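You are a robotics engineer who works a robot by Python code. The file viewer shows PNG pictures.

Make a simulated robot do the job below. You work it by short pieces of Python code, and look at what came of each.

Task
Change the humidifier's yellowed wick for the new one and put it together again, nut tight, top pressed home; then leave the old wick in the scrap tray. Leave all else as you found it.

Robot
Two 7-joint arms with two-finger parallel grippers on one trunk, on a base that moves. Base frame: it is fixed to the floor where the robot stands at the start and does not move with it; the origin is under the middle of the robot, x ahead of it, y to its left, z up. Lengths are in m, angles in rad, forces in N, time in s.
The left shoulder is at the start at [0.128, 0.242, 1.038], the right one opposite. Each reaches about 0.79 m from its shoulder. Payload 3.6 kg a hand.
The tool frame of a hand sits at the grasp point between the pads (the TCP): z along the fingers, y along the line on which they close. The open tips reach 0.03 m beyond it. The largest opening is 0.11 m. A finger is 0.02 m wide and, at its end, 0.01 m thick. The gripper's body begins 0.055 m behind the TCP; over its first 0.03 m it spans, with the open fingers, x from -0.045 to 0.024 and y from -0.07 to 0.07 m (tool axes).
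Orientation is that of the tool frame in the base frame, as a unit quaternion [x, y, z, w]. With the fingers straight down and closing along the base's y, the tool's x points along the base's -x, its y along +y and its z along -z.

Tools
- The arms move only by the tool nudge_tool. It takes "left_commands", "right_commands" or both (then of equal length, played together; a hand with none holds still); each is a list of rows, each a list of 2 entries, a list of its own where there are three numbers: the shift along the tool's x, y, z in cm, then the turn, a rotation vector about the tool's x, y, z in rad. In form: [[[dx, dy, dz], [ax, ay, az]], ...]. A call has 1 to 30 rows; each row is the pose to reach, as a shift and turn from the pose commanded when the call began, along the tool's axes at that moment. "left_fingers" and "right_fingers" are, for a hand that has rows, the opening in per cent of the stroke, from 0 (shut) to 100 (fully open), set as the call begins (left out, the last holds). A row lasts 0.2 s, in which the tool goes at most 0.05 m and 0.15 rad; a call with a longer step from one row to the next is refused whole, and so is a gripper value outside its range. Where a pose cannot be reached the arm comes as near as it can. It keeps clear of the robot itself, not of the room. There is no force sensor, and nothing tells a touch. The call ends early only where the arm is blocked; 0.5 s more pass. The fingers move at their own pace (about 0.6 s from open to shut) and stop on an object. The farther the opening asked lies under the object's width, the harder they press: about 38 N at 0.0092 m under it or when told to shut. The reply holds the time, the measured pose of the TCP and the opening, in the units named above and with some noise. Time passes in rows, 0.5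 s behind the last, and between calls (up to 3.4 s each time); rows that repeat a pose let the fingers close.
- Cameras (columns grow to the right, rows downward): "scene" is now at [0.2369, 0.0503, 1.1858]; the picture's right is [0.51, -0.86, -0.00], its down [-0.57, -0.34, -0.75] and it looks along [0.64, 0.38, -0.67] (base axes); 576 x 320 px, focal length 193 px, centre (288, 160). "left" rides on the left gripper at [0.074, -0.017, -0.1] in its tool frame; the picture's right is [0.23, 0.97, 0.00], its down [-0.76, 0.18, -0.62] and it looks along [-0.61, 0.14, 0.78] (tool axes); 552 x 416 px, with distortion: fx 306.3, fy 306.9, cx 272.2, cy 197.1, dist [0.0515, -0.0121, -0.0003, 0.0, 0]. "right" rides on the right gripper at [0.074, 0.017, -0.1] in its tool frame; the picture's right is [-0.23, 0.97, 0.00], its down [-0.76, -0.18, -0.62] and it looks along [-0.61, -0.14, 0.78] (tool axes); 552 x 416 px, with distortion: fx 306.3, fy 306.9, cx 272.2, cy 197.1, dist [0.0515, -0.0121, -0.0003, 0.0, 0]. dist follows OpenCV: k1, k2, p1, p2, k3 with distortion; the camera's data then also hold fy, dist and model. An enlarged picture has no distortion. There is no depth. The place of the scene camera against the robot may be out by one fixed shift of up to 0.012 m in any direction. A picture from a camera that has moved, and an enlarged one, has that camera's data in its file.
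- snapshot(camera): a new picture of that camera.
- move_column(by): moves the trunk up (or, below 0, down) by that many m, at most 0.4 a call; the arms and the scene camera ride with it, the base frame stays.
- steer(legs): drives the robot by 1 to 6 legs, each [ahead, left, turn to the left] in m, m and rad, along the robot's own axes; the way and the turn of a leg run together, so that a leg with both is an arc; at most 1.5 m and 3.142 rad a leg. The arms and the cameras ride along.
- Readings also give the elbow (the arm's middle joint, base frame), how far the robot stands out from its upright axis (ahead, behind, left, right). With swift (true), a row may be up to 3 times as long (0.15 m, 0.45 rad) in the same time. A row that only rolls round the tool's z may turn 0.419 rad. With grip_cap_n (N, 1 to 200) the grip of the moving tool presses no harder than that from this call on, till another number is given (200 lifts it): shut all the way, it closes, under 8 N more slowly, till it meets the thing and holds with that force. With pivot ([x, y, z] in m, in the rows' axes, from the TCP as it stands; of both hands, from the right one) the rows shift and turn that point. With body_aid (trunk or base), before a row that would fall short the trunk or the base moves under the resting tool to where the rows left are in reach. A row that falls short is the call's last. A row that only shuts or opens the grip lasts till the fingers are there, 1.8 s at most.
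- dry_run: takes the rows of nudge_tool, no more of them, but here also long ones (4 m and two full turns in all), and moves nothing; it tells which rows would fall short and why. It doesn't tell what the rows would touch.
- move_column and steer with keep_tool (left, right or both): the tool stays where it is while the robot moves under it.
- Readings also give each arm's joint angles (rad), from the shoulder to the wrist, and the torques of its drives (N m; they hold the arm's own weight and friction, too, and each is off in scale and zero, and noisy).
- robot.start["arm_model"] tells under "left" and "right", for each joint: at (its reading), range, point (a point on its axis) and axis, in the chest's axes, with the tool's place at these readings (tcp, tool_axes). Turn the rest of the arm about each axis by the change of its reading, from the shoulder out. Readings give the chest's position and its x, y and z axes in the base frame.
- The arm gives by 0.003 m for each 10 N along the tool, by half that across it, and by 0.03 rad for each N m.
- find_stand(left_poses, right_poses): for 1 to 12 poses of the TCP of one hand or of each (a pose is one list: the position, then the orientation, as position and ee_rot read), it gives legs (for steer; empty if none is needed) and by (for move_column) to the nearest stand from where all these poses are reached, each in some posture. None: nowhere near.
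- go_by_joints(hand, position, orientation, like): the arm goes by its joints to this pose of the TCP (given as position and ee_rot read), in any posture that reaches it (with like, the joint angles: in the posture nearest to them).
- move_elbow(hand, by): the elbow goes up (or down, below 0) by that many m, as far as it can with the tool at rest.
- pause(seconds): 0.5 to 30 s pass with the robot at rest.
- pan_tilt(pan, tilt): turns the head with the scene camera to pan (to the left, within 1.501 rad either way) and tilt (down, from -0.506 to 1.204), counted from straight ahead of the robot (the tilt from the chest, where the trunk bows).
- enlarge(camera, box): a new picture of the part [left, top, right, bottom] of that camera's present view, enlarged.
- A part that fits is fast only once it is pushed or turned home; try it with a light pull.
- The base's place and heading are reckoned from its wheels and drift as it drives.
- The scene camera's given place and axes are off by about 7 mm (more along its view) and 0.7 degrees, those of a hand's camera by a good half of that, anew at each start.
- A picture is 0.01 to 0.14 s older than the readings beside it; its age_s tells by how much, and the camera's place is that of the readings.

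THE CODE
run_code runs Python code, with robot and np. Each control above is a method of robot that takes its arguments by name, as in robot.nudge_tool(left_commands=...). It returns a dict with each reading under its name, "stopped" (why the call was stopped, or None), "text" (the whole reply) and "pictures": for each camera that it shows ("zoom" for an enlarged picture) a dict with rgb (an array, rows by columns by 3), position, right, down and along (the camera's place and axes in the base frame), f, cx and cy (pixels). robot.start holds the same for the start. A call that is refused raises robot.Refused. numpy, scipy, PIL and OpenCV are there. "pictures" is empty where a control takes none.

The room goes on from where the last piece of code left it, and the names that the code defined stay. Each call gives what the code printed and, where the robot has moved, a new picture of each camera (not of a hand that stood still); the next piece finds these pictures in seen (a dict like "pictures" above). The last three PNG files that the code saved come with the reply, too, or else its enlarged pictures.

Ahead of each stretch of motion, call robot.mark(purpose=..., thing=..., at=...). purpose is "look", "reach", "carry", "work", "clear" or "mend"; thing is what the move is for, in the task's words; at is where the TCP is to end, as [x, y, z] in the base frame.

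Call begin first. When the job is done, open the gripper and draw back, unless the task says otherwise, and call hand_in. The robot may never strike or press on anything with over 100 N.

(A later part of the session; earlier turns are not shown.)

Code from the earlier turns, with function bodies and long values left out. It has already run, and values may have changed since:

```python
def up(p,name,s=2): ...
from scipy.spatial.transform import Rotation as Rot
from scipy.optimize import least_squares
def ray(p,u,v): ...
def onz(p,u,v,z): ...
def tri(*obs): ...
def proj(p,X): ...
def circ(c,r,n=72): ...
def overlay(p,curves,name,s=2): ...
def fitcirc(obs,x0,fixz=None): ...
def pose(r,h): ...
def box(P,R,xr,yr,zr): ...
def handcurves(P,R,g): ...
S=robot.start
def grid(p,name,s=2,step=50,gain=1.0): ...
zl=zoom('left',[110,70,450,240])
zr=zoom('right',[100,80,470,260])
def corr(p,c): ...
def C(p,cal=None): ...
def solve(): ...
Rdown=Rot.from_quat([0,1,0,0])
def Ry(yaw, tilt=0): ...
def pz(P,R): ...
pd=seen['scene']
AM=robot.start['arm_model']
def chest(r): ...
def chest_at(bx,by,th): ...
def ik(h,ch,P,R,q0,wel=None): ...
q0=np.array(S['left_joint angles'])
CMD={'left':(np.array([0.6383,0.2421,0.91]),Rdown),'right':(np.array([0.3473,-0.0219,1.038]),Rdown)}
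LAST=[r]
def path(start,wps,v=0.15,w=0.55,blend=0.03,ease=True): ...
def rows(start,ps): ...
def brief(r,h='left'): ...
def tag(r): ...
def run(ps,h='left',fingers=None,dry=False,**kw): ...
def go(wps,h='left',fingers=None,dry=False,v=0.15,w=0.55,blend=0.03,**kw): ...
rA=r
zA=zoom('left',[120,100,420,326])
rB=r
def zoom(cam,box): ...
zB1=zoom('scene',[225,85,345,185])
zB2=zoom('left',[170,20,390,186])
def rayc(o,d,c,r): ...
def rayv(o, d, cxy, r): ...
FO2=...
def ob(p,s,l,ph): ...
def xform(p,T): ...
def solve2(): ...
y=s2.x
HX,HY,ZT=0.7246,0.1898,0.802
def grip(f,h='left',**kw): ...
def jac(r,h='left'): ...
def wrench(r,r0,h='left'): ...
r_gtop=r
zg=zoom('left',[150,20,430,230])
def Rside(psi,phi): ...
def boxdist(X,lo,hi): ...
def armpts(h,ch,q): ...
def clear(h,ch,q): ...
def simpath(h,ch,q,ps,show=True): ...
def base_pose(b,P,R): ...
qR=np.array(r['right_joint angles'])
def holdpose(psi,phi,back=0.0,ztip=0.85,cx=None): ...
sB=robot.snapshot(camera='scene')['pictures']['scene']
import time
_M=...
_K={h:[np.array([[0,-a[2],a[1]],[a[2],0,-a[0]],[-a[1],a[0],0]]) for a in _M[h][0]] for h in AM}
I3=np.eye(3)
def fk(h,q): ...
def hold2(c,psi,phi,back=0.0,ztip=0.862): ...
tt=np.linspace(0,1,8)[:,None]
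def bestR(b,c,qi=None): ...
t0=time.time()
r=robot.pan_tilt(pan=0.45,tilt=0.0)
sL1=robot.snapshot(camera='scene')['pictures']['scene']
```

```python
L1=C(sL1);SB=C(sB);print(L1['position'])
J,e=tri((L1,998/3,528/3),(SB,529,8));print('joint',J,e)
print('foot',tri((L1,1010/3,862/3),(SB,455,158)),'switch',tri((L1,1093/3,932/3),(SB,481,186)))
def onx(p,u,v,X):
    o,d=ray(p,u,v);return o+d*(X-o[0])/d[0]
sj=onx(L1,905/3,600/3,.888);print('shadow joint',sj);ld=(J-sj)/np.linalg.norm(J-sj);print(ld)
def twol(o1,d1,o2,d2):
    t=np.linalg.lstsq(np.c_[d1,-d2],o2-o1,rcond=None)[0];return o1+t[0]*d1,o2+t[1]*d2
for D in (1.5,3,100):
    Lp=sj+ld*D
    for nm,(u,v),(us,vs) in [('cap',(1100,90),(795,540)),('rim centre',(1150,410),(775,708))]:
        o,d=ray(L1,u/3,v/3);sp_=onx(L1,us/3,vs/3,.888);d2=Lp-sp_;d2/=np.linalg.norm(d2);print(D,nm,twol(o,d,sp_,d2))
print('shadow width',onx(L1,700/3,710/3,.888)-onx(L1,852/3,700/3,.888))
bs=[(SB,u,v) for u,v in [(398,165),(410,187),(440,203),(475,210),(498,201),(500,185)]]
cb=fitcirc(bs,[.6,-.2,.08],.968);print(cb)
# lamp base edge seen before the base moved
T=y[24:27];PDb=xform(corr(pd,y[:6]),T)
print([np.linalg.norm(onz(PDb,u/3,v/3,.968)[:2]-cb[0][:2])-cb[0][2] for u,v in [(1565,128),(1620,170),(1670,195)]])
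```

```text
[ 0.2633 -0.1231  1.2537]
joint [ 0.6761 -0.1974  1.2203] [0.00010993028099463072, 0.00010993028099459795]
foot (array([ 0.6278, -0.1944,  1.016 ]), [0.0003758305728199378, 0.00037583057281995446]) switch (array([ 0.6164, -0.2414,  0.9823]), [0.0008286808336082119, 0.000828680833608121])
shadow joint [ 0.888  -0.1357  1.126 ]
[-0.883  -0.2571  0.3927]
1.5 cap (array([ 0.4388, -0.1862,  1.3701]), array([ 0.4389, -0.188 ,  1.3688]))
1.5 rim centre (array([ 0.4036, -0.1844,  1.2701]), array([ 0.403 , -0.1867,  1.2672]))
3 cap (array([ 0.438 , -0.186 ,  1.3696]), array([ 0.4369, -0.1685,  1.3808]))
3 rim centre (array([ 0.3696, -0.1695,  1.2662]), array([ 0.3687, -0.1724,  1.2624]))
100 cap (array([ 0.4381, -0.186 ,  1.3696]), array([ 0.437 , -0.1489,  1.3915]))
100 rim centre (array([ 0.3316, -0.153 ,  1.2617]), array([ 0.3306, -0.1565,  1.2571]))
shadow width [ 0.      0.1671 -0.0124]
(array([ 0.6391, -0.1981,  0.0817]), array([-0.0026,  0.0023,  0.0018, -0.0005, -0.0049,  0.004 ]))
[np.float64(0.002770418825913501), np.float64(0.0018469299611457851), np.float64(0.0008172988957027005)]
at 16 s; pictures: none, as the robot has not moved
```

```python
def lampd(X):
    X=np.atleast_2d(X);rad=np.maximum(0,np.linalg.norm(X[:,:2]-[.41,-.187],axis=1)-.065);dz=np.maximum(0,1.25-X[:,2])
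    d1=np.hypot(rad,dz);d2=np.linalg.norm(X[:,:2]-[.635,-.196],axis=1)-.02
    return np.minimum(d1,d2)
def bestR(b,c,psi0=.7,phi0=.55):
    cc,A=chest_at(*b);lo,hi=np.array(AM['right']['range']).T
    def f(v):
        q=v[:7];P,R=hold2(c,v[7],v[8]);p,Rm,pts=fk('right',q)
        E=A@Rm@R.as_matrix().T
        r=list((cc+A@p-P)*1000)+list(150*(E-I3).ravel())
        r+=list(30*np.maximum(0,lo+.15-q))+list(30*np.maximum(0,q-hi+.15))+[30*max(0,0.5-q[3])]
        a=[cc+A@pts[1],cc+A@pts[3],cc+A@pts[5],cc+A@p]
        for i in range(3):
            X=a[i]*(1-tt)+a[i+1]*tt
            r+=list(100*np.maximum(0,0.10-boxdist(X,(.39,-1.2,0),(.9,-.074,.964))))+list(100*np.maximum(0,.125-lampd(X)))
        r+=[3*(v[8]-0.45),30*max(0,.42-v[8]),1*(v[7]-psi0)]
        return r
    return least_squares(f,np.r_[[2.26,-0.21,-2.2,1.37,-2.4,0.7,-1.7],psi0,phi0],max_nfev=150)
for b in [(0.055,-0.02,0),(0.05,-0.03,0.04),(0.05,-0.015,0.04),(0.045,-0.04,0.09),(0.05,-0.02,0.09)]:
  for c in [(HX,HY),(0.70,0.175),(0.67,0.16)]:
    s=bestR(b,c);ch=chest_at(*b);v=s.x
    qn,en,eln=ik('left',ch,np.array([c[0],c[1],.96]),Ry(0),q0)
    qw,ew,elw=ik('left',ch,np.array([.765,.354,.895]),Ry(0.3,0.45),q0)
    print(b,c,'cost %.1f'%s.cost,np.round(v,2),clear('right',ch,v[:7]),np.round(armpts('right',ch,v[:7])[1],2),'| L',round(en,1),np.round(eln,2),np.round(qn[3:6],2),'| W',round(ew,1),np.round(elw,2))
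```

```text
(0.055, -0.02, 0) (0.7246, 0.1898) cost 0.2 [ 2.23 -0.25 -2.17  1.36 -2.4   0.77 -1.68  0.54  0.65] [0.132, 0.096, 0.155] [ 0.47 -0.16  1.13] | L 0.0 [0.48 0.32 1.07] [ 1.    2.36 -2.38] | W 0.0 [0.42 0.43 1.01]
(0.055, -0.02, 0) (0.7, 0.175) cost 0.2 [ 2.23 -0.25 -2.12  1.49 -2.57  1.05 -1.59  0.41  0.62] [0.132, 0.096, 0.162] [ 0.47 -0.16  1.13] | L 0.0 [0.47 0.34 1.07] [ 1.18  2.42 -2.36] | W 0.0 [0.42 0.43 1.01]
(0.055, -0.02, 0) (0.67, 0.16) cost 0.2 [ 2.22 -0.25 -2.06  1.61 -2.67  1.29 -1.55  0.32  0.61] [0.132, 0.096, 0.164] [ 0.47 -0.16  1.13] | L 0.0 [0.47 0.35 1.07] [ 1.36  2.46 -2.32] | W 0.0 [0.42 0.43 1.01]
(0.05, -0.03, 0.04) (0.7246, 0.1898) cost 0.2 [ 2.23 -0.25 -2.2   1.37 -2.47  0.83 -1.59  0.5   0.62] [0.131, 0.096, 0.159] [ 0.47 -0.15  1.13] | L 0.0 [0.47 0.3  1.07] [ 0.88  2.31 -2.38] | W 0.0 [0.41 0.41 1.02]
(0.05, -0.03, 0.04) (0.7, 0.175) cost 0.1 [ 2.23 -0.25 -2.14  1.49 -2.61  1.09 -1.53  0.39  0.59] [0.131, 0.096, 0.165] [ 0.47 -0.15  1.13] | L 0.0 [0.46 0.32 1.07] [ 1.08  2.39 -2.37] | W 0.0 [0.41 0.41 1.02]
(0.05, -0.03, 0.04) (0.67, 0.16) cost 0.2 [ 2.23 -0.25 -2.09  1.6  -2.7   1.33 -1.51  0.3   0.58] [0.131, 0.096, 0.166] [ 0.47 -0.15  1.13] | L 0.0 [0.46 0.34 1.07] [ 1.27  2.44 -2.33] | W 0.0 [0.41 0.41 1.02]
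(0.05, -0.015, 0.04) (0.7246, 0.1898) cost 0.1 [ 2.24 -0.25 -2.23  1.44 -2.66  0.96 -1.43  0.44  0.54] [0.131, 0.096, 0.166] [ 0.47 -0.14  1.13] | L 0.0 [0.47 0.31 1.07] [ 0.87  2.31 -2.37] | W 0.0 [0.42 0.42 1.01]
(0.05, -0.015, 0.04) (0.7, 0.175) cost 0.1 [ 2.23 -0.24 -2.16  1.55 -2.71  1.17 -1.46  0.35  0.55] [0.131, 0.096, 0.169] [ 0.47 -0.14  1.13] | L 0.0 [0.47 0.33 1.07] [ 1.07  2.38 -2.36] | W 0.0 [0.42 0.42 1.01]
(0.05, -0.015, 0.04) (0.67, 0.16) cost 0.2 [ 2.23 -0.25 -2.09  1.62 -2.71  1.41 -1.5   0.24  0.58] [0.132, 0.103, 0.18] [ 0.47 -0.14  1.13] | L 0.0 [0.46 0.34 1.07] [ 1.26  2.44 -2.33] | W 0.0 [0.42 0.42 1.01]
(0.045, -0.04, 0.09) (0.7246, 0.1898) cost 0.1 [ 2.24 -0.25 -2.24  1.39 -2.58  0.92 -1.47  0.45  0.56] [0.13, 0.096, 0.165] [ 0.47 -0.14  1.13] | L 0.0 [0.46 0.27 1.08] [ 0.68  2.24 -2.35] | W 0.0 [0.41 0.39 1.02]
(0.045, -0.04, 0.09) (0.7, 0.175) cost 0.1 [ 2.23 -0.25 -2.19  1.5  -2.68  1.17 -1.45  0.35  0.54] [0.13, 0.095, 0.169] [ 0.47 -0.14  1.13] | L 0.0 [0.45 0.3  1.07] [ 0.94  2.34 -2.37] | W 0.0 [0.41 0.39 1.02]
(0.045, -0.04, 0.09) (0.67, 0.16) cost 0.2 [ 2.23 -0.25 -2.12  1.59 -2.71  1.39 -1.48  0.26  0.56] [0.13, 0.098, 0.173] [ 0.47 -0.14  1.13] | L 0.0 [0.44 0.32 1.07] [ 1.16  2.41 -2.35] | W 0.0 [0.41 0.39 1.02]
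(0.05, -0.02, 0.09) (0.7246, 0.1898) cost 0.1 [ 2.24 -0.2  -2.23  1.49 -2.71  1.03 -1.41  0.43  0.53] [0.129, 0.096, 0.168] [ 0.48 -0.14  1.13] | L 0.0 [0.46 0.29 1.08] [ 0.73  2.26 -2.35] | W 0.0 [0.41 0.41 1.02]
(0.05, -0.02, 0.09) (0.7, 0.175) cost 0.3 [ 2.22 -0.05 -2.08  1.58 -2.49  1.   -1.76  0.52  0.71] [0.127, 0.097, 0.151] [ 0.49 -0.18  1.13] | L 0.0 [0.46 0.31 1.07] [ 0.96  2.35 -2.36] | W 0.0 [0.41 0.41 1.02]
(0.05, -0.02, 0.09) (0.67, 0.16) cost 0.6 [ 2.22 -0.   -2.03  1.72 -2.52  1.12 -1.76  0.5   0.75] [0.128, 0.096, 0.143] [ 0.49 -0.19  1.13] | L 0.0 [0.45 0.33 1.07] [ 1.18  2.42 -2.33] | W 0.0 [0.41 0.41 1.02]
at 16 s; pictures: none, as the robot has not moved
```

```python
rnow=robot.dry_run(right_commands=[[[0,0,1],[0,0,0]]]);print(rnow['text'])
bnow=(0.0366,-0.057,-0.405);bnew=(0.05,-0.03,0.04)
qR=np.array(LAST[0]['right_joint angles']);CMD['right']=pose(LAST[0],'right')
def allclear(ch,q):
    a=armpts('right',ch,q);X=np.vstack([a[i]*(1-tt)+a[i+1]*tt for i in range(2)])
    return clear('right',ch,q),round(float(lampd(X).min()),3),np.round(a[1],3),np.round(a[2],3)
R1=Ry(-0.405+0.5,0.75);W1=np.array([0.355,-0.205,1.165]);P1=W1+R1.apply([0,0,0.19])
ps1=path(CMD['right'],[(CMD['right'][0]+[0.02,0,-0.02],Ry(-0.35,0.12)),(P1,R1)],v=.15,w=.55)
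q=qR;ch=chest_at(*bnow)
for P,R in ps1:
    q,e,el=ik('right',ch,P,R,q);print(np.round(P,3),np.round(q,2),round(e,1),*allclear(ch,q))
run(ps1,'right',dry=True)
for u in (.25,.5,.75,1):
    b=np.array(bnow)*(1-u)+np.array(bnew)*u;print(u,*allclear(chest_at(*b),q),armpts('right',chest_at(*b),q)[3], ik('left',chest_at(*b),CMD['left'][0],CMD['left'][1],np.array(LAST[0]['left_joint angles']))[2])
ch=chest_at(*bnew);p,Rm,_=fk('right',q);st=(ch[0]+ch[1]@p,Rot.from_matrix(ch[1]@Rm))
Pg,Rg=hold2((HX,HY),.55,.6);Pp,_=hold2((HX,HY),.55,.6,0.04,.885)
for P,R in path(st,[(Pp+[-.02,-.015,.04],Rg),(Pp,Rg),(Pg,Rg)]):
    q,e,el=ik('right',ch,P,R,q);print(np.round(P,3),np.round(q,2),round(e,1),*allclear(ch,q))
```

```text
every row is in reach
[ 0.35  -0.215  1.035] [ 2.29  0.28 -1.29  2.05 -1.79  2.14 -2.02] 0.0 [0.227, 0.227, 0.082] 0.025 [ 0.292 -0.492  1.169] [ 0.346 -0.214  1.225]
[ 0.361 -0.215  1.025] [ 2.29  0.27 -1.32  2.07 -1.85  2.1  -2.03] 0.0 [0.226, 0.226, 0.067] 0.036 [ 0.294 -0.49   1.169] [ 0.345 -0.209  1.214]
[ 0.377 -0.213  1.02 ] [ 2.3   0.26 -1.35  2.08 -1.91  2.06 -2.05] 0.0 [0.228, 0.228, 0.057] 0.043 [ 0.294 -0.488  1.171] [ 0.345 -0.205  1.207]
[ 0.392 -0.21   1.021] [ 2.32  0.26 -1.36  2.09 -1.97  2.01 -2.09] 0.0 [0.23, 0.231, 0.057] 0.046 [ 0.294 -0.486  1.174] [ 0.344 -0.203  1.204]
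[ 0.407 -0.207  1.021] [ 2.32  0.26 -1.38  2.09 -2.03  1.97 -2.11] 0.0 [0.232, 0.233, 0.057] 0.049 [ 0.293 -0.485  1.176] [ 0.344 -0.201  1.201]
[ 0.423 -0.204  1.022] [ 2.33  0.25 -1.4   2.1  -2.09  1.91 -2.14] 0.0 [0.232, 0.233, 0.058] 0.054 [ 0.294 -0.484  1.176] [ 0.345 -0.2    1.196]
[ 0.438 -0.202  1.023] [ 2.33  0.25 -1.42  2.1  -2.16  1.86 -2.16] 0.0 [0.231, 0.229, 0.059] 0.06 [ 0.294 -0.484  1.175] [ 0.346 -0.2    1.19 ]
[ 0.453 -0.199  1.024] [ 2.32  0.26 -1.44  2.11 -2.23  1.8  -2.17] 0.0 [0.229, 0.222, 0.06] 0.068 [ 0.295 -0.485  1.173] [ 0.348 -0.201  1.182]
[ 0.469 -0.196  1.025] [ 2.31  0.26 -1.46  2.12 -2.3   1.74 -2.19] 0.0 [0.226, 0.214, 0.061] 0.076 [ 0.296 -0.487  1.17 ] [ 0.351 -0.203  1.174]
[ 0.48  -0.193  1.026] [ 2.3   0.26 -1.47  2.12 -2.36  1.69 -2.2 ] 0.0 [0.222, 0.207, 0.062] 0.083 [ 0.297 -0.488  1.166] [ 0.354 -0.204  1.167]
[ 0.484 -0.193  1.026] [ 2.29  0.26 -1.48  2.12 -2.38  1.68 -2.2 ] 0.0 [0.221, 0.204, 0.062] 0.085 [ 0.297 -0.489  1.165] [ 0.355 -0.205  1.165]
11 rows; every row is in reach
0.25 [0.199, 0.202, 0.062] 0.085 [ 0.347 -0.45   1.165] [ 0.373 -0.162  1.165] [ 0.4996 -0.1355  1.026 ] [0.4494 0.3704 1.0568]
0.5 [0.18, 0.201, 0.062] 0.085 [ 0.393 -0.407  1.165] [ 0.387 -0.118  1.165] [ 0.5095 -0.0772  1.026 ] [0.4508 0.3748 1.0615]
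0.75 [0.164, 0.201, 0.081] 0.085 [ 0.434 -0.359  1.165] [ 0.396 -0.072  1.165] [ 0.5138 -0.0184  1.026 ] [0.4477 0.3744 1.0663]
1 [0.15, 0.201, 0.126] 0.085 [ 0.471 -0.307  1.165] [ 0.401 -0.027  1.165] [0.5122 0.0401 1.026 ] [0.4404 0.3691 1.071 ]
[0.517 0.044 1.022] [ 2.28  0.26 -1.49  2.11 -2.4   1.67 -2.19] 0.0 [0.149, 0.196, 0.128] 0.089 [ 0.473 -0.305  1.162] [ 0.405 -0.024  1.16 ]
[0.531 0.055 1.01 ] [ 2.25  0.23 -1.53  2.08 -2.46  1.63 -2.18] 0.0 [0.143, 0.182, 0.132] 0.101 [ 0.478 -0.297  1.152] [ 0.416 -0.015  1.144]
[0.55  0.069 0.994] [ 2.2   0.2  -1.57  2.03 -2.55  1.58 -2.16] 0.0 [0.135, 0.162, 0.136] 0.117 [ 0.484 -0.287  1.137] [ 0.431 -0.003  1.123]
[0.57  0.084 0.978] [ 2.16  0.17 -1.61  1.96 -2.62  1.52 -2.14] 0.0 [0.126, 0.143, 0.139] 0.133 [ 0.489 -0.277  1.122] [0.446 0.009 1.101]
[0.589 0.099 0.962] [ 2.11  0.13 -1.65  1.89 -2.7   1.47 -2.12] 0.0 [0.117, 0.124, 0.14] 0.129 [ 0.493 -0.266  1.106] [0.461 0.021 1.08 ]
[0.608 0.113 0.946] [ 2.05  0.1  -1.67  1.81 -2.77  1.41 -2.1 ] 0.0 [0.107, 0.105, 0.139] 0.123 [ 0.496 -0.254  1.09 ] [0.477 0.033 1.058]
[0.624 0.126 0.928] [ 2.02  0.06 -1.72  1.73 -2.81  1.34 -2.06] 0.0 [0.099, 0.087, 0.134] 0.119 [ 0.497 -0.242  1.077] [0.491 0.044 1.035]
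[0.638 0.136 0.905] [ 2.    0.02 -1.78  1.65 -2.81  1.25 -2.01] 0.0 [0.094, 0.072, 0.133] 0.117 [ 0.497 -0.23   1.069] [0.504 0.054 1.012]
[0.655 0.147 0.886] [ 1.95 -0.03 -1.79  1.54 -2.81  1.18 -2.02] 0.0 [0.084, 0.057, 0.138] 0.116 [ 0.497 -0.217  1.053] [0.522 0.065 0.993]
[0.671 0.157 0.875] [ 1.91 -0.06 -1.79  1.43 -2.8   1.12 -2.04] 0.0 [0.077, 0.048, 0.146] 0.118 [ 0.495 -0.205  1.042] [0.537 0.075 0.982]
[0.676 0.16  0.871] [ 1.9  -0.08 -1.79  1.39 -2.79  1.1  -2.05] 0.0 [0.074, 0.045, 0.149] 0.119 [ 0.494 -0.201  1.038] [0.543 0.078 0.979]
at 16 s; pictures: scene
```

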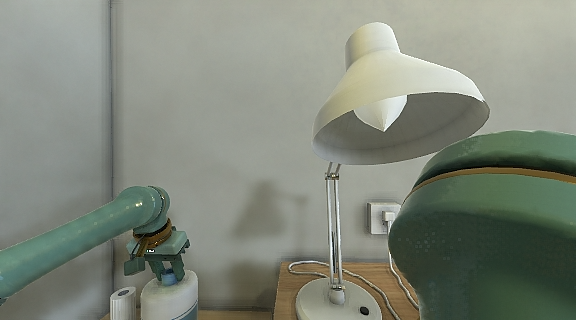

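```python
P1=np.array([0.355,-0.205,1.157])+R1.apply([0,0,0.19])
robot.mark(purpose='reach',thing="humidifier's tank",at=list(P1))
r=go([(CMD['right'][0]+[0.02,0,-0.022],Ry(-0.35,0.12)),(P1,R1)],h='right',v=.15,w=.55)
sL2=robot.snapshot(camera='scene')['pictures']['scene'];sL2['cam']='scene'
print(np.abs(sL2['rgb'][20:130,310:480].astype(float)-sL1['rgb'][20:130,310:480]).mean())
```

```text
t 18.7 stopped None P [ 0.4839 -0.1924  1.0177] err mm [-0.   0.3 -0.3] rot err [ 0.004  0.004 -0.003] gap 0.1101
  q [2.281, 0.253, -1.492, 2.124, -2.395, 1.67, -2.178] tau [11.39, 2.57, 7.66, -1.68, -0.61, -0.24, -0.05] elbow [0.2979, -0.4914, 1.1643] chest [0.1364, -0.1006, 1.0449]
["right joints allow a turn about the tool's z of: [5.585, -1.222]"]
7.78331550802139
at 19 s; pictures: scene, right
```

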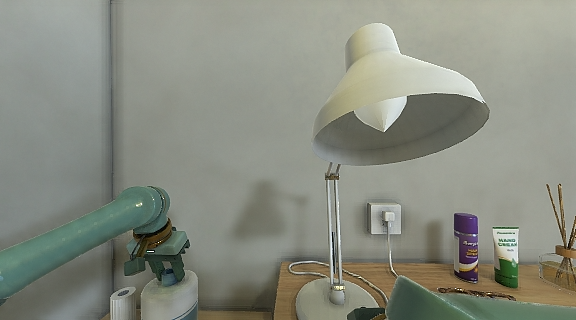

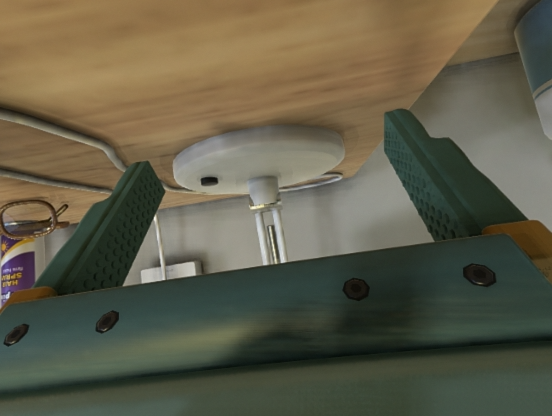

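```python
robot.mark(purpose='reach',thing="humidifier's tank",at=[0.512,0.04,1.018])
r=robot.steer(legs=[[0.0083,0.029,0.445]],keep_tool='left');tag(r)
print(r['stopped']);print(r['text'])
sL3=r['pictures'].get('scene');rC0=r
r=robot.pan_tilt(pan=0.38,tilt=0.62);rC=r
CMD['left']=pose(r,'left');CMD['right']=pose(r,'right');LAST[0]=r
if sL3: grid(sL3,'a.png')
```

```text
None
time: 22.9
left_position: [0.7189, 0.1811, 0.9969]
left_ee_rot: [0.005, 0.98, -0.001, 0.197]
left_finger_gap: 0.0373
left_joint angles: [1.948, 0.56, -1.237, 1.415, 1.967, -2.046, 1.447]
left_joint torques: [18.2, 0.78, 12.25, 1.5, -0.47, -0.06, 0.12]
left_elbow: [0.4433, 0.3607, 1.0679]
right_position: [0.5116, 0.0333, 1.0179]
right_ee_rot: [-0.242, 0.899, 0.098, 0.351]
right_finger_gap: 0.1101
right_joint angles: [2.281, 0.255, -1.492, 2.124, -2.393, 1.67, -2.178]
right_joint torques: [10.79, 2.62, 7.63, -1.63, -0.67, -0.36, -0.04]
right_elbow: [0.464, -0.316, 1.1626]
trunk travel left (down, up): [-0.158, 0.605]
robot x, y, heading: [0.0446, -0.0325, 0.03]
stands out: [0.698, 0.304, 0.459, 0.354]
chest position: [0.1579, -0.03, 1.0447]
chest axes: [[0.9525, 0.0266, -0.3033], [-0.0279, 0.9996, 0.0], [0.3032, 0.0085, 0.9529]]
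head pan, tilt: [0.45, -0.002]
at 24 s; pictures: scene, right, left
```

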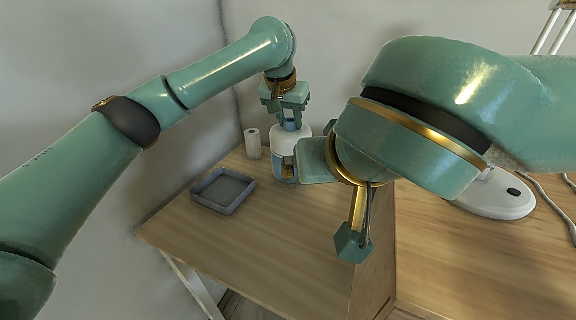

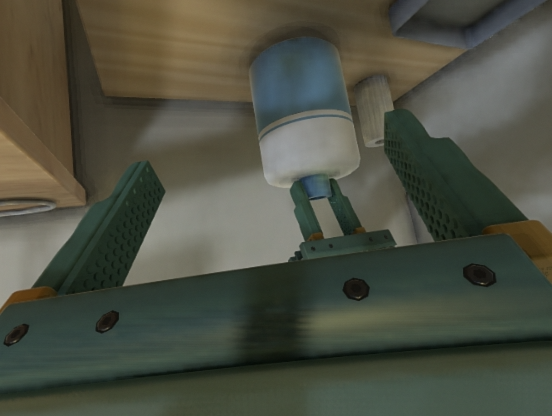

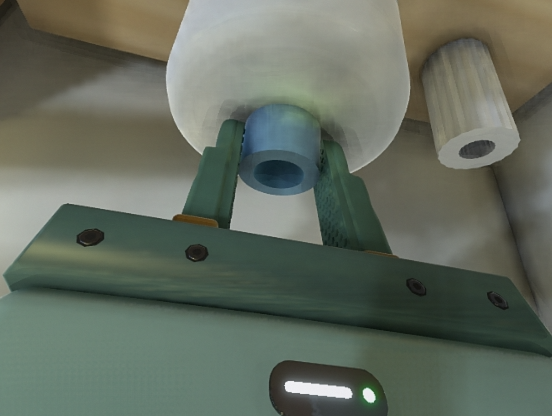

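```python
bnew=(0.0446,-0.0325,0.03);HX,HY=0.7264,0.1812
chN=chest(rC)
for psi0 in (.45,.6,.8):
    s=bestR(bnew,(HX,HY),psi0);v=s.x;print('cost %.1f'%s.cost,np.round(v,2),allclear(chN,v[:7]))
zC1=zoom('right',[220,20,440,220]);grid(zC1,'a.png',gain=1.4)
hum=[circ((HX,HY,z+.0115),.0603) for z in (.802,.89)]+[circ((HX,HY,z+.0115),.0188) for z in (.9514,.977)]+[circ((.7735,.3454,z),.0267) for z in (.802,.9)]
overlay(C(zC1),hum+handcurves(*pose(rC,'left'),.0373)[:12],'b.png')
zC2=zoom('scene',[225,90,335,200]);overlay(C(zC2),hum+handcurves(*pose(rC,'left'),.0373)[:12],'c.png',3)
Pg,Rg=hold2((HX,HY),.52,.62)
print(Pg);run([(Pg,Rg)],'right',dry=True)
```

```text
cost 0.2 [ 2.23 -0.25 -2.2   1.32 -2.36  0.79 -1.69  0.51  0.66] ([0.133, 0.096, 0.151], 0.124, array([ 0.463, -0.162,  1.126]), array([0.55 , 0.079, 0.99 ]))
cost 0.2 [ 2.23 -0.25 -2.2   1.32 -2.36  0.78 -1.69  0.51  0.66] ([0.133, 0.096, 0.151], 0.124, array([ 0.463, -0.162,  1.126]), array([0.55 , 0.079, 0.99 ]))
cost 0.3 [ 2.23 -0.25 -2.2   1.32 -2.36  0.78 -1.69  0.51  0.66] ([0.133, 0.096, 0.151], 0.124, array([ 0.463, -0.162,  1.126]), array([0.55 , 0.078, 0.991]))
[0.6775 0.1532 0.8719]
1 rows; every row is in reach
at 24 s; pictures: scene, a.png, b.png, c.png
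```

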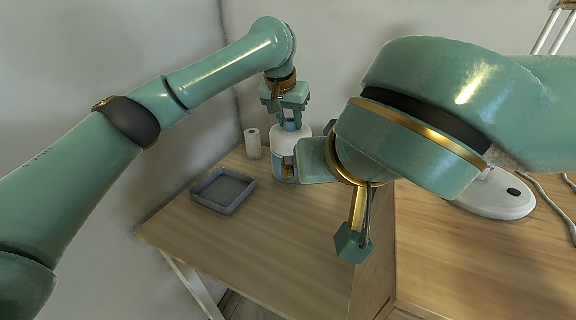

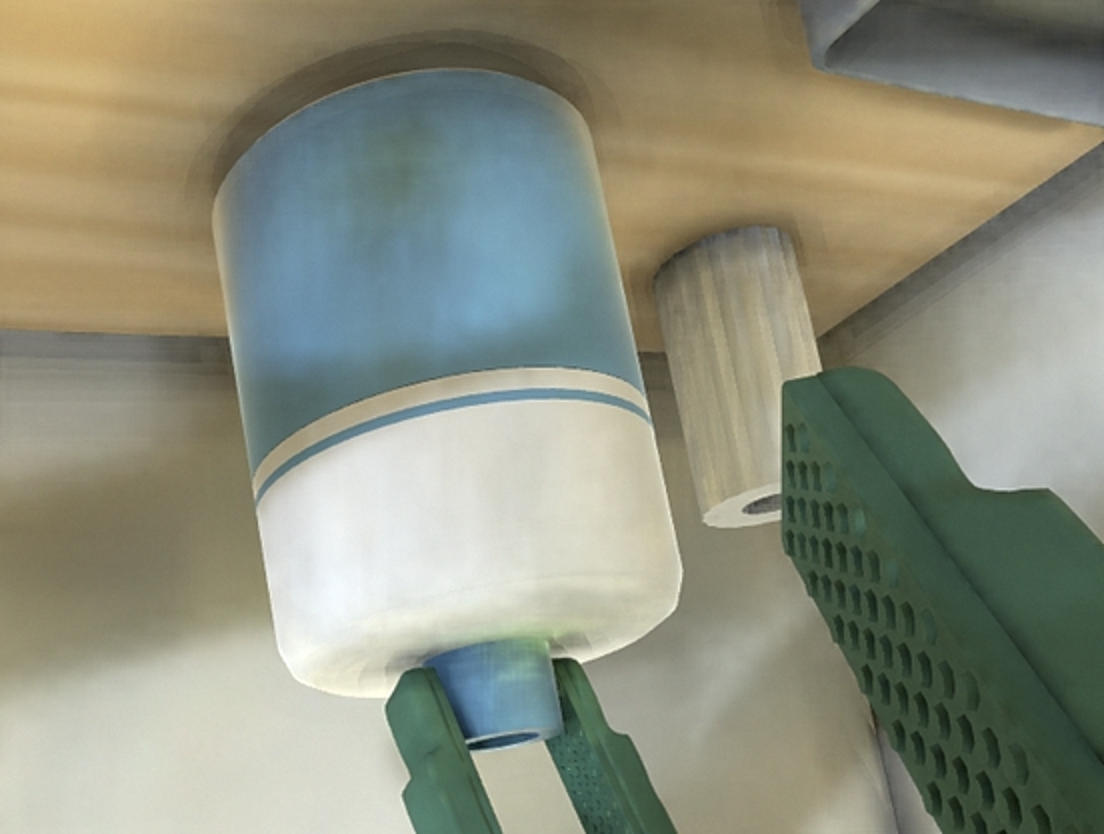

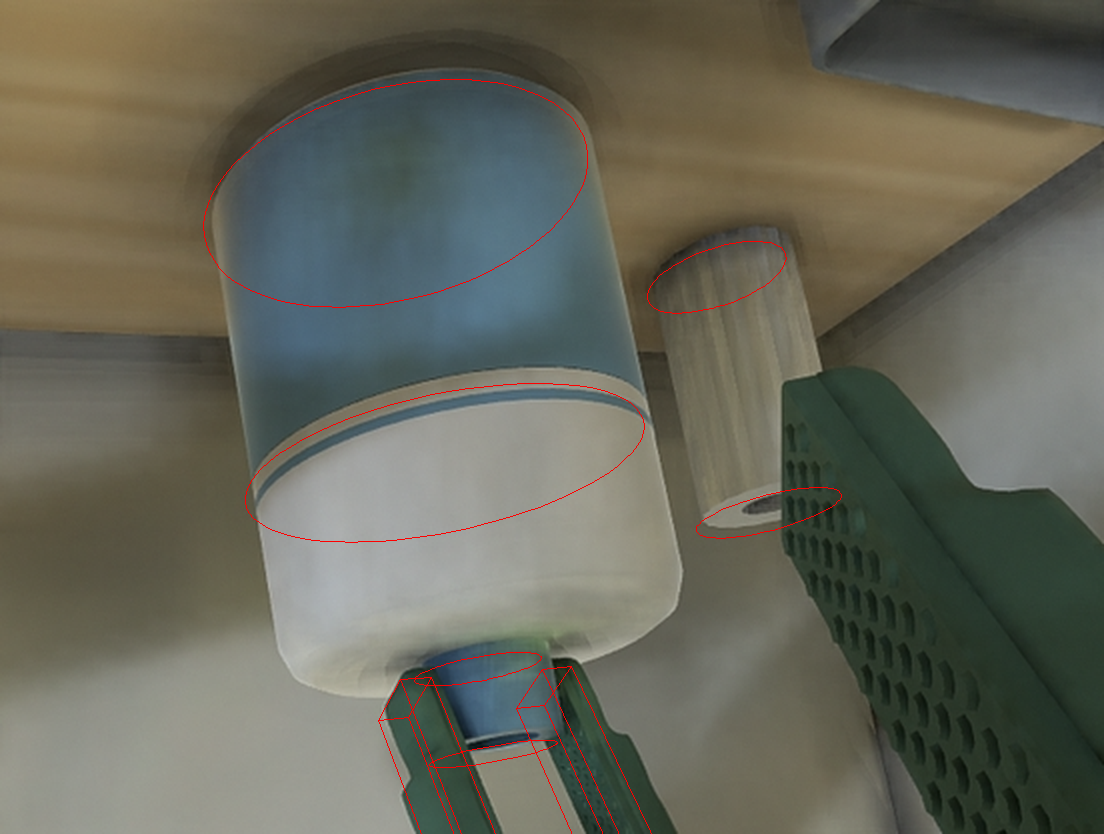

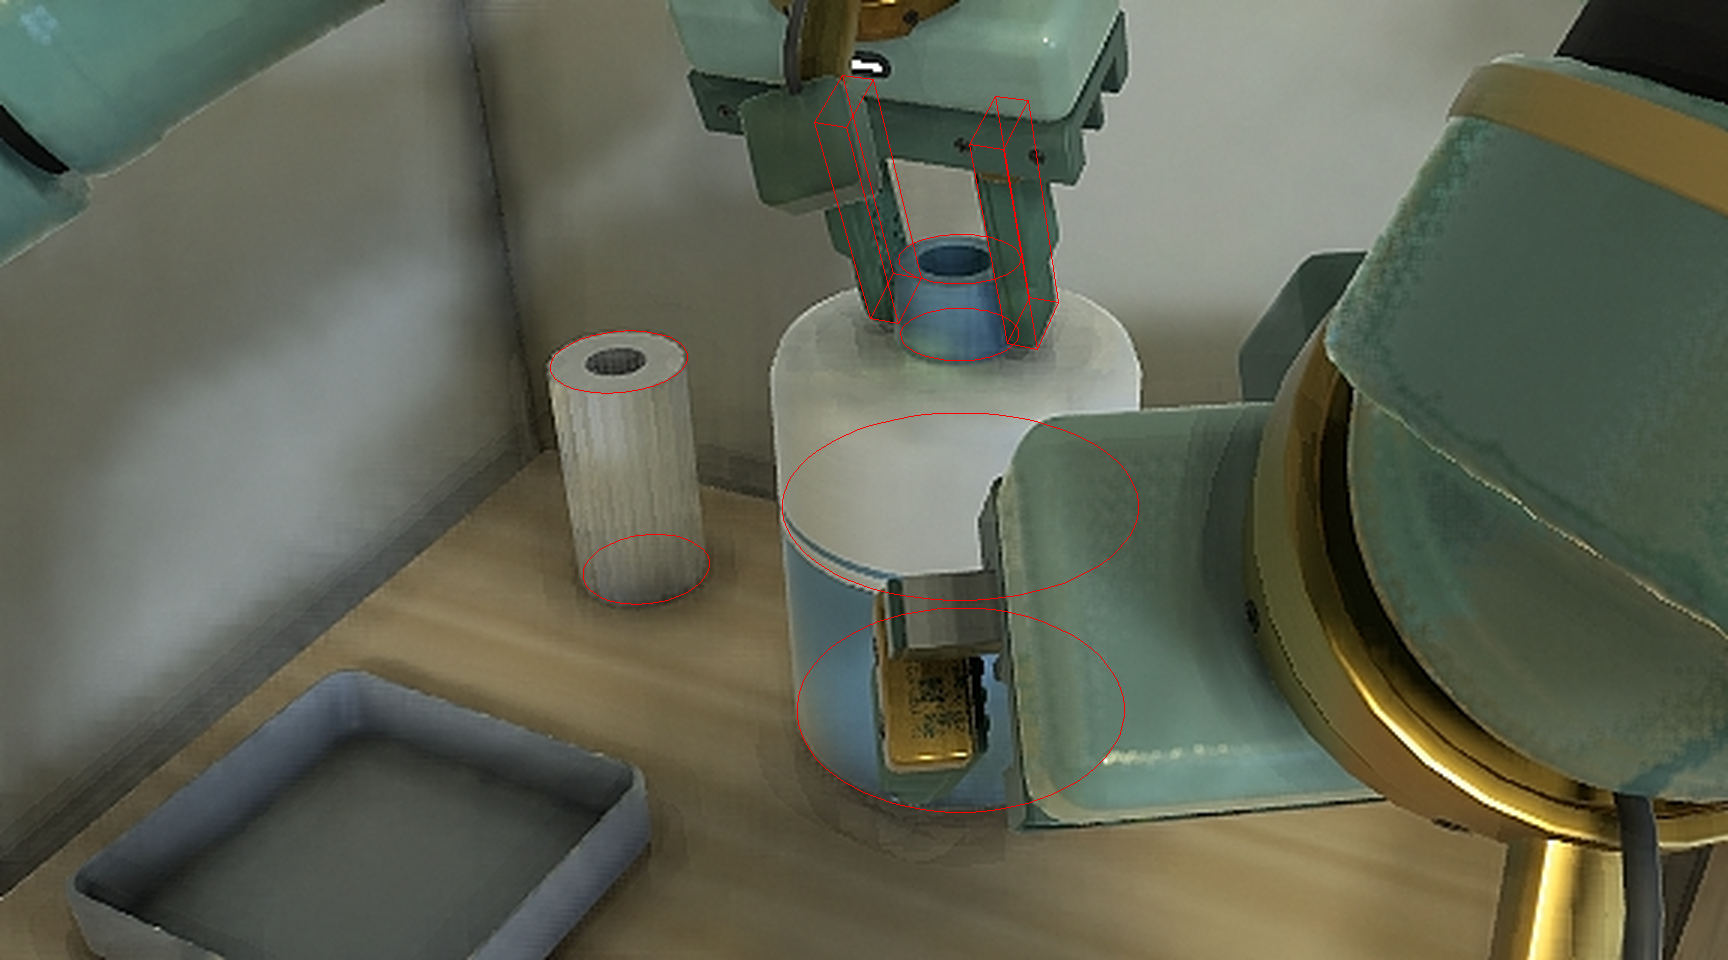

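```python
HX,HY=0.7257,0.1822
def run2(psL,psR,fl=None,fr=None,**kw):
    n=max(len(psL),len(psR));psL=psL+[psL[-1]]*(n-len(psL));psR=psR+[psR[-1]]*(n-len(psR))
    a=dict(left_commands=rows(CMD['left'],psL),right_commands=rows(CMD['right'],psR),**kw)
    if fl is not None:a['left_fingers']=fl
    if fr is not None:a['right_fingers']=fr
    r=robot.nudge_tool(**a);CMD['left']=psL[-1];CMD['right']=psR[-1];LAST[0]=r;tag(r);brief(r,'left');brief(r,'right');return r
PSI,PHI=.52,.63
Pg,Rg=hold2((HX,HY),PSI,PHI);dH=np.array([np.cos(PSI),np.sin(PSI),0])
M=Pg-0.06*dH+[0,0,0.065]
psR=path(CMD['right'],[(M,Rg)],v=.13)
q=np.array(rC['right_joint angles'])
for P,R in psR:
    q,e,el=ik('right',chN,P,R,q)
print(np.round(P,3),np.round(q,2),round(e,1),*allclear(chN,q))
assert min(allclear(chN,q)[0])>0.085
PLd=CMD['left'][0].copy();PLd[2]=0.9853
robot.mark(purpose='reach',thing="humidifier's tank",at=list(M))
r=run2(path(CMD['left'],[(PLd,CMD['left'][1])],v=.02),psR)
print(allclear(chest(r),np.array(r['right_joint angles'])))
```

```text
[0.625 0.124 0.937] [ 2.03  0.02 -1.69  1.68 -2.76  1.37 -2.11] 0.0 [0.103, 0.098, 0.146] 0.123 [ 0.492 -0.239  1.082] [0.492 0.048 1.049]
t 27.2 stopped None P [0.7174 0.1813 0.9867] err mm [-1.5 -0.3  1.4] rot err [-0.002 -0.002 -0.   ] gap 0.0373
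  q [1.92, 0.569, -1.237, 1.436, 1.939, -2.021, 1.443] tau [17.35, 0.36, 11.86, 1.51, -0.55, 0.01, 0.05] elbow [0.4408, 0.3653, 1.0631] chest [0.1588, -0.0292, 1.0464]
t 27.2 stopped None P [0.6245 0.1242 0.9381] err mm [-0.3 -0.2  0.9] rot err [ 0.001 -0.002  0.002] gap 0.1101
  q [2.112, 0.005, -1.77, 1.684, -2.688, 1.292, -2.004] tau [13.65, 1.97, 8.38, -0.84, -0.76, -0.25, -0.01] elbow [0.4864, -0.2361, 1.1082] chest [0.1588, -0.0292, 1.0464]
([0.12, 0.109, 0.148], 0.127, array([ 0.488, -0.235,  1.108]), array([0.491, 0.049, 1.052]))
at 27 s; pictures: scene, right, left
```

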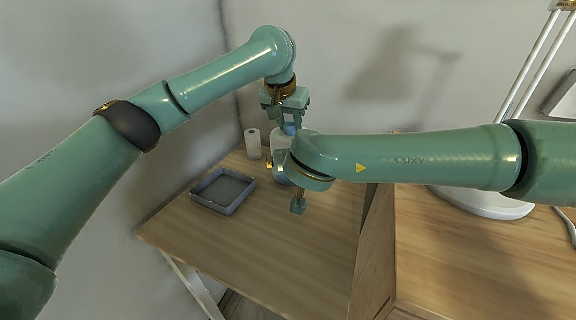

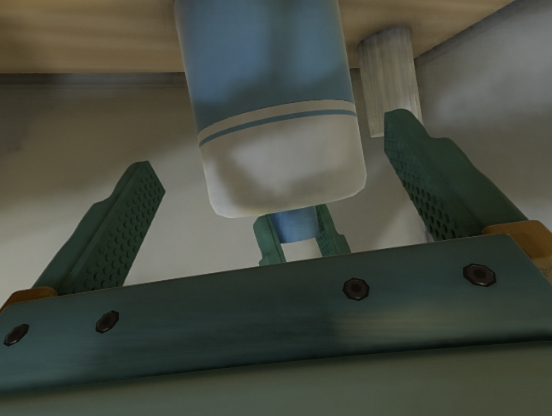

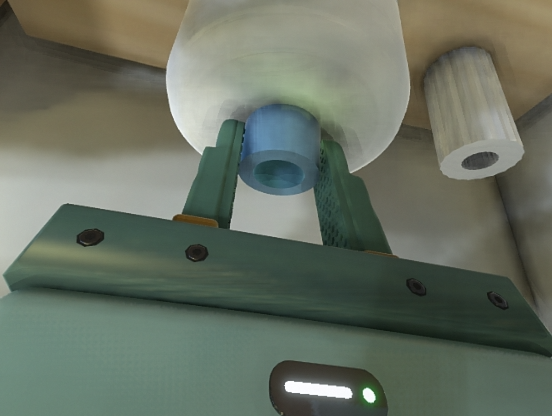

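```python
rD=r
zD=zoom('right',[130,0,420,220]);grid(zD,'a.png',gain=1.6)
hum=[circ((HX,HY,z),.0603) for z in (.802,.89)]
overlay(C(zD),hum+handcurves(*pose(rD,'right'),.11)[:12],'b.png')
```

```text
at 27 s; pictures: a.png, b.png
```

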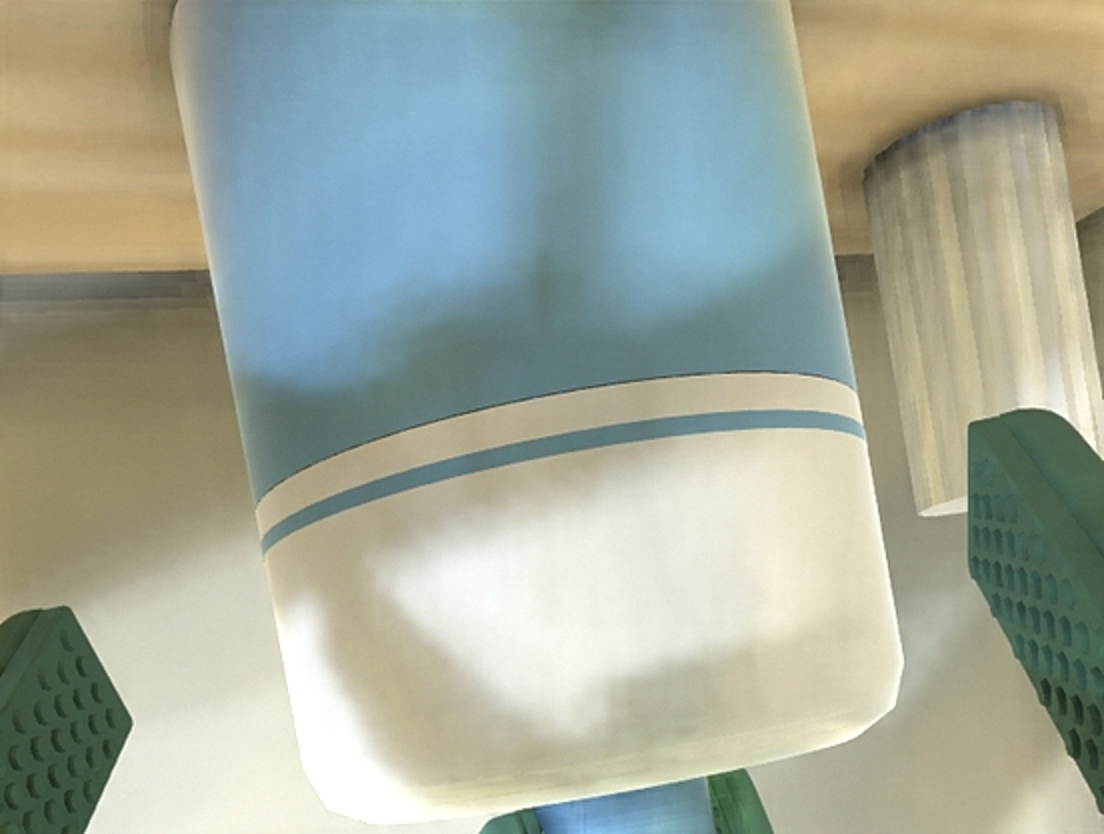

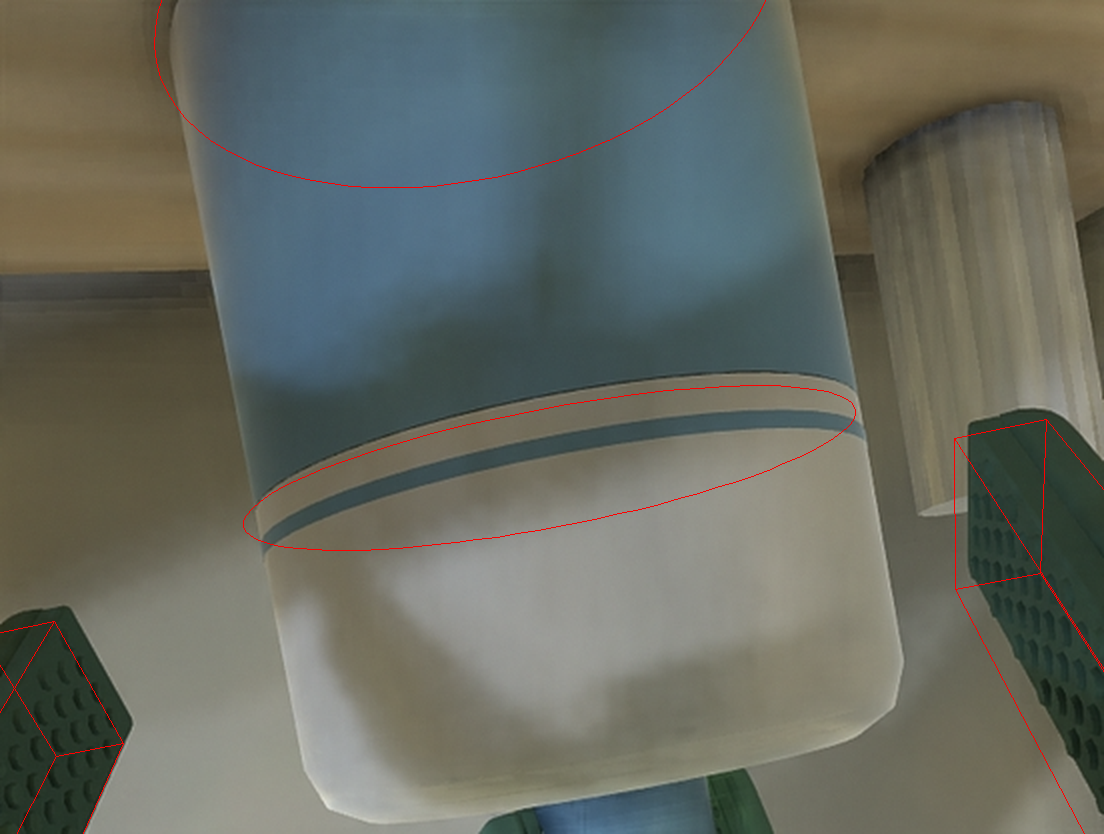

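```python
def rel(p,r,h):
    P,R=pose(r,h);Mx=Rot.from_matrix(np.c_[p['right'],p['down'],p['along']])
    return R.inv().apply(p['position']-P),(R.inv()*Mx).as_rotvec()
for p,r_,h in [(zr,S,'right'),(zC1,rC,'right'),(zD,rD,'right'),(zoom('right',[130,0,420,220]),rD,'right'),(zl,S,'left'),(zA,rA,'left'),(zB2,rB,'left'),(zg,r_gtop,'left'),(rD['pictures']['left'],rD,'left')]:
    print(h,*rel(p,r_,h))
for i in range(3):
    rr=robot.snapshot(camera='right');print(rr['text'],rr['pictures']['right']['position'],rr['pictures']['right']['along'])
```

```text
Traceback (most recent call last):
  File "code33", line 5, in <module>
    for p,r_,h in [(zr,S,'right'),(zC1,rC,'right'),(zD,rD,'right'),(zoom('right',[130,0,420,220]),rD,'right'),(zl,S,'left'),(zA,rA,'left'),(zB2,rB,'left'),(zg,r_gtop,'left'),(rD['pictures']['left'],rD,'left')]:
                                                                                                                                                                               ~~~~~~~~~~~~~~^^^^^^^^
KeyError: 'left'
at 27 s; pictures: 071_zoom.png
```

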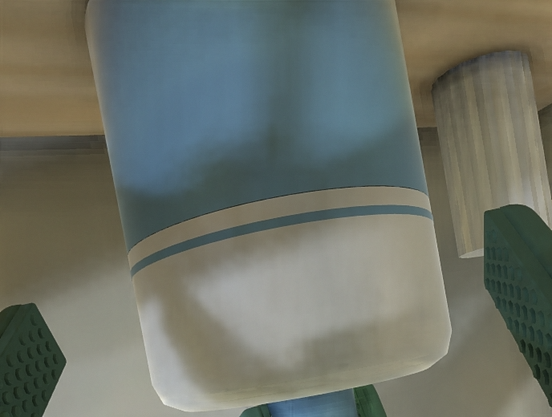

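```python
for p,r_,h in [(zr,S,'right'),(zC1,rC,'right'),(zD,rD,'right'),(zl,S,'left'),(zA,rA,'left'),(zB2,rB,'left'),(zg,r_gtop,'left')]:
    print(h,*rel(p,r_,h))
for i in range(3):
    rr=robot.snapshot(camera='right');print(rr['text'],rr['pictures']['right']['position'],rr['pictures']['right']['along'])
print(zD['position'],zD['along'],zD['f'],zD['cx'],zD['cy'])
```

```text
right [ 0.0722  0.0141 -0.1027] [-0.4785 -0.6024  1.7225]
right [ 0.0749  0.0154 -0.102 ] [-0.4801 -0.6058  1.7219]
right [ 0.0727  0.0161 -0.1014] [-0.4774 -0.6035  1.7238]
left [ 0.0747 -0.0165 -0.1006] [-0.5655 -0.452   1.2877]
left [ 0.0759 -0.0187 -0.0996] [-0.5706 -0.4484  1.2861]
left [ 0.0764 -0.0176 -0.1009] [-0.5683 -0.4504  1.2897]
left [ 0.0748 -0.0172 -0.1027] [-0.5689 -0.4508  1.2875]
taken [0.5083 0.0759 0.9388] [0.9287 0.3695 0.0316]
taken [0.5083 0.0759 0.9388] [0.9287 0.3695 0.0316]
taken [0.5083 0.0759 0.9388] [0.9287 0.3695 0.0316]
[0.5083 0.0759 0.9388] [0.9287 0.3695 0.0316] 589.5 270.7 372.3
at 27 s; pictures: none, as the robot has not moved
```

```python
def camR(p):
    return Rot.from_matrix(np.c_[p['right'],p['down'],p['along']])
NOM={'left':(np.array([.074,-.017,-.1]),Rot.from_rotvec([-0.5683,-0.4504,1.2880])),'right':(np.array([.074,.017,-.1]),Rot.from_rotvec([-0.4787,-0.6039,1.7227]))}
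def withpose(p,P,R,m):
    q=dict(p);q['position']=P+R.apply(m[0]);q['right'],q['down'],q['along']=(R*m[1]).as_matrix().T;return q
def mount(h,c): return NOM[h][0]+NOM[h][1].apply(c[:3]),NOM[h][1]*Rot.from_rotvec(c[3:])
FH={'left':[(p,u,v,g,sx,sy) for p,u,v,P,R,g,sx,sy,ph in FO2 if p['cam']=='left']+[(zA,323/2,52/2,.0719,1,-1),(zA,869/2,171/2,.0719,1,1),(zA,816/2,286/2,.0719,-1,1)],
    'right':[(p,u,v,g,sx,sy) for p,u,v,P,R,g,sx,sy,ph in FO2 if p['cam']=='right']+[(zD,67/2,605/2,.11,1,-1),(zD,133/2,723/2,.11,-1,-1),(zD,968/2,422/2,.11,1,1),(zD,968/2,573/2,.11,-1,1)]}
I=Rot.identity()
def fm(v):
    w,yo,tz=v[12:];r=[(w-.01)/.001,yo/.0005,(tz-.03)/.0007]
    for k,h in enumerate(('left','right')):
        c=v[6*k:6*k+6];r+=list(c[:3]/.003)+list(c[3:]/.005);m=mount(h,c)
        for p,u,vv,g,sx,sy in FH[h]:
            o,d=ray(withpose(p,np.zeros(3),I,m),u,vv);r+=list(np.cross(d,np.array([sx*w,sy*(g/2+yo),tz])-o)/.0002)
    return np.array(r)
sm=least_squares(fm,np.r_[np.zeros(12),.01,0,.03],x_scale=.01);print(sm.x,np.round(sm.fun,1))
MT={'left':mount('left',sm.x[:6]),'right':mount('right',sm.x[6:12])}
def H(p,r):
    h=p['cam'];P,R=pose(r,h);R2=camR(p)*NOM[h][1].inv();P2=np.array(p['position'])-R2.apply(NOM[h][0])
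    return withpose(p,(P+P2)/2,Rot.concatenate([R,R2]).mean(),MT[h])
def Hr(p,r): return withpose(p,*pose(r,p['cam']),MT[p['cam']])
ZD=Hr(zD,rD)
sil=[(178,100),(212,285),(250,480),(795,20),(825,210),(853,385)]
seam=[(257,505),(320,460),(450,416),(600,385),(750,372),(830,379)]
def ft(v): return [rayv(*ray(ZD,u/2,w/2),v[:2],v[2])*1000 for u,w in sil]+[rayc(*ray(ZD,u/2,w/2),np.array([v[0],v[1],v[3]]),v[2])*1000 for u,w in seam]+[(v[2]-.0603)/.0003]
st=least_squares(ft,[HX,HY,.06,.89]);print(st.x,np.round(st.fun,2))
```

```text
[-0.0033  0.0026 -0.0058 -0.0021 -0.0044 -0.0055  0.0038 -0.0021  0.0015
  0.0013  0.0024 -0.0083  0.0097  0.0007  0.0302] [-0.3  1.3  0.3 -1.1  0.9 -1.9 -0.4 -0.9 -1.1  0.2  0.5  0.2  1.2 -1.8
  0.2 -0.2 -0.2  0.  -0.1  0.7 -0.4 -0.6  1.1 -0.2  0.5 -0.1  0.3 -0.7
 -0.9 -0.1 -1.   0.2 -0.5  0.5 -0.1  0.3  0.3  0.6 -0.   1.3 -0.7  0.5
  0.3  0.5 -1.7  0.3 -0.2  0.  -0.5  0.5 -0.  -0.   0.6 -0.2  0.  -1.2
  0.3  0.1 -0.4 -0.2  0.3 -0.4 -0.  -0.1 -1.1  0.3 -0.   2.2 -0.6]
[0.7279 0.1829 0.0603 0.8889] [ 0.2   0.21 -0.18  0.25 -0.05 -0.27 -0.25 -0.12  0.    0.08  0.06  0.12
 -0.  ]
at 27 s; pictures: none, as the robot has not moved
```

```python
HX,HY=0.7277,0.1829
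Pg,Rg=hold2((HX,HY),PSI,PHI,back=-0.0005)
robot.mark(purpose='reach',thing="humidifier's tank",at=list(Pg))
r=robot.move_elbow(hand='right',by=0.04);brief(r,'right');q=np.array(r['right_joint angles']);print(allclear(chest(r),q))
psR=path(CMD['right'],[(Pg-0.022*dH+[0,0,.012],Rg),(Pg,Rg)],v=.07,blend=.015)
for P,R in psR: q,e,el=ik('right',chest(r),P,R,q)
print(np.round(q,2),e,allclear(chest(r),q))
assert allclear(chest(r),q)[0][1]>0.072
r=run(psR,'right');print(allclear(chest(r),np.array(r['right_joint angles'])));brief(r,'left')
rE=r
zE=zoom('right',[0,0,552,416]);grid(zE,'a.png',gain=1.5)
grid(zoom('scene',[225,90,335,200]),'b.png',s=3,gain=1.2)
```

```text
t 28.1 stopped None P [0.6241 0.1241 0.9382] err mm [-0.7 -0.3  1. ] rot err [ 0.001 -0.004 -0.003] gap 0.1101
  q [2.271, -0.038, -1.925, 1.686, -2.56, 1.131, -1.815] tau [13.41, 3.22, 7.32, -1.75, -0.61, -0.2, -0.04] elbow [0.472, -0.2223, 1.1501] chest [0.1574, -0.0302, 1.0456]
([0.145, 0.122, 0.146], 0.101, array([ 0.472, -0.224,  1.15 ]), array([0.49 , 0.047, 1.051]))
[ 2.06 -0.17 -1.99  1.33 -2.58  0.96 -1.87] 2.167585706991e-06 ([0.105, 0.072, 0.15], 0.133, array([ 0.48 , -0.185,  1.083]), array([0.546, 0.079, 0.984]))
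Traceback (most recent call last):
  File "code36", line 9, in <module>
    assert allclear(chest(r),q)[0][1]>0.072
           ^^^^^^^^^^^^^^^^^^^^^^^^^^^^^^^^
AssertionError
at 28 s; pictures: scene
```

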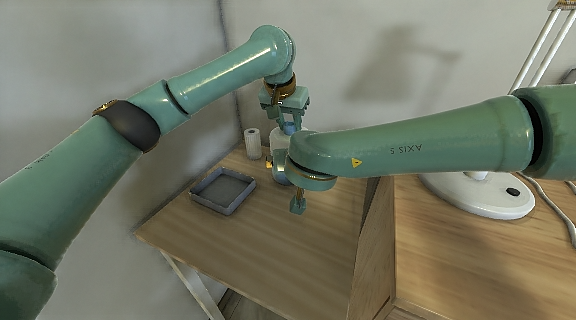

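```python
r=run(psR,'right');print(allclear(chest(r),np.array(r['right_joint angles'])));brief(r,'left')
rE=r
zE=zoom('right',[0,0,552,416]);grid(zE,'a.png',gain=1.5)
grid(zoom('scene',[225,90,335,200]),'b.png',s=3,gain=1.2)
```

```text
t 30.2 stopped None P [0.6792 0.1552 0.8752] err mm [-0.1  0.   3. ] rot err [-0.001  0.    -0.001] gap 0.1101
  q [2.07, -0.169, -1.99, 1.335, -2.573, 0.963, -1.871] tau [14.55, 1.76, 7.62, -1.65, -0.65, -0.27, -0.09] elbow [0.4796, -0.1813, 1.0863] chest [0.1576, -0.0302, 1.0455]
["right joints allow a turn about the tool's z of: [5.236, -1.571]"]
([0.107, 0.075, 0.151], 0.134, array([ 0.48 , -0.184,  1.086]), array([0.545, 0.08 , 0.987]))
t 30.2 stopped None P [0.7175 0.1816 0.9867] err mm [-1.4  0.   1.4] rot err [-0.    -0.002  0.002] gap 0.0373
  q [1.922, 0.571, -1.237, 1.435, 1.941, -2.023, 1.445] tau [16.73, 1.09, 10.35, 1.55, -0.38, -0.26, 0.06] elbow [0.4403, 0.3623, 1.0602] chest [0.1576, -0.0302, 1.0455]
at 30 s; pictures: scene, right, a.png, b.png
```

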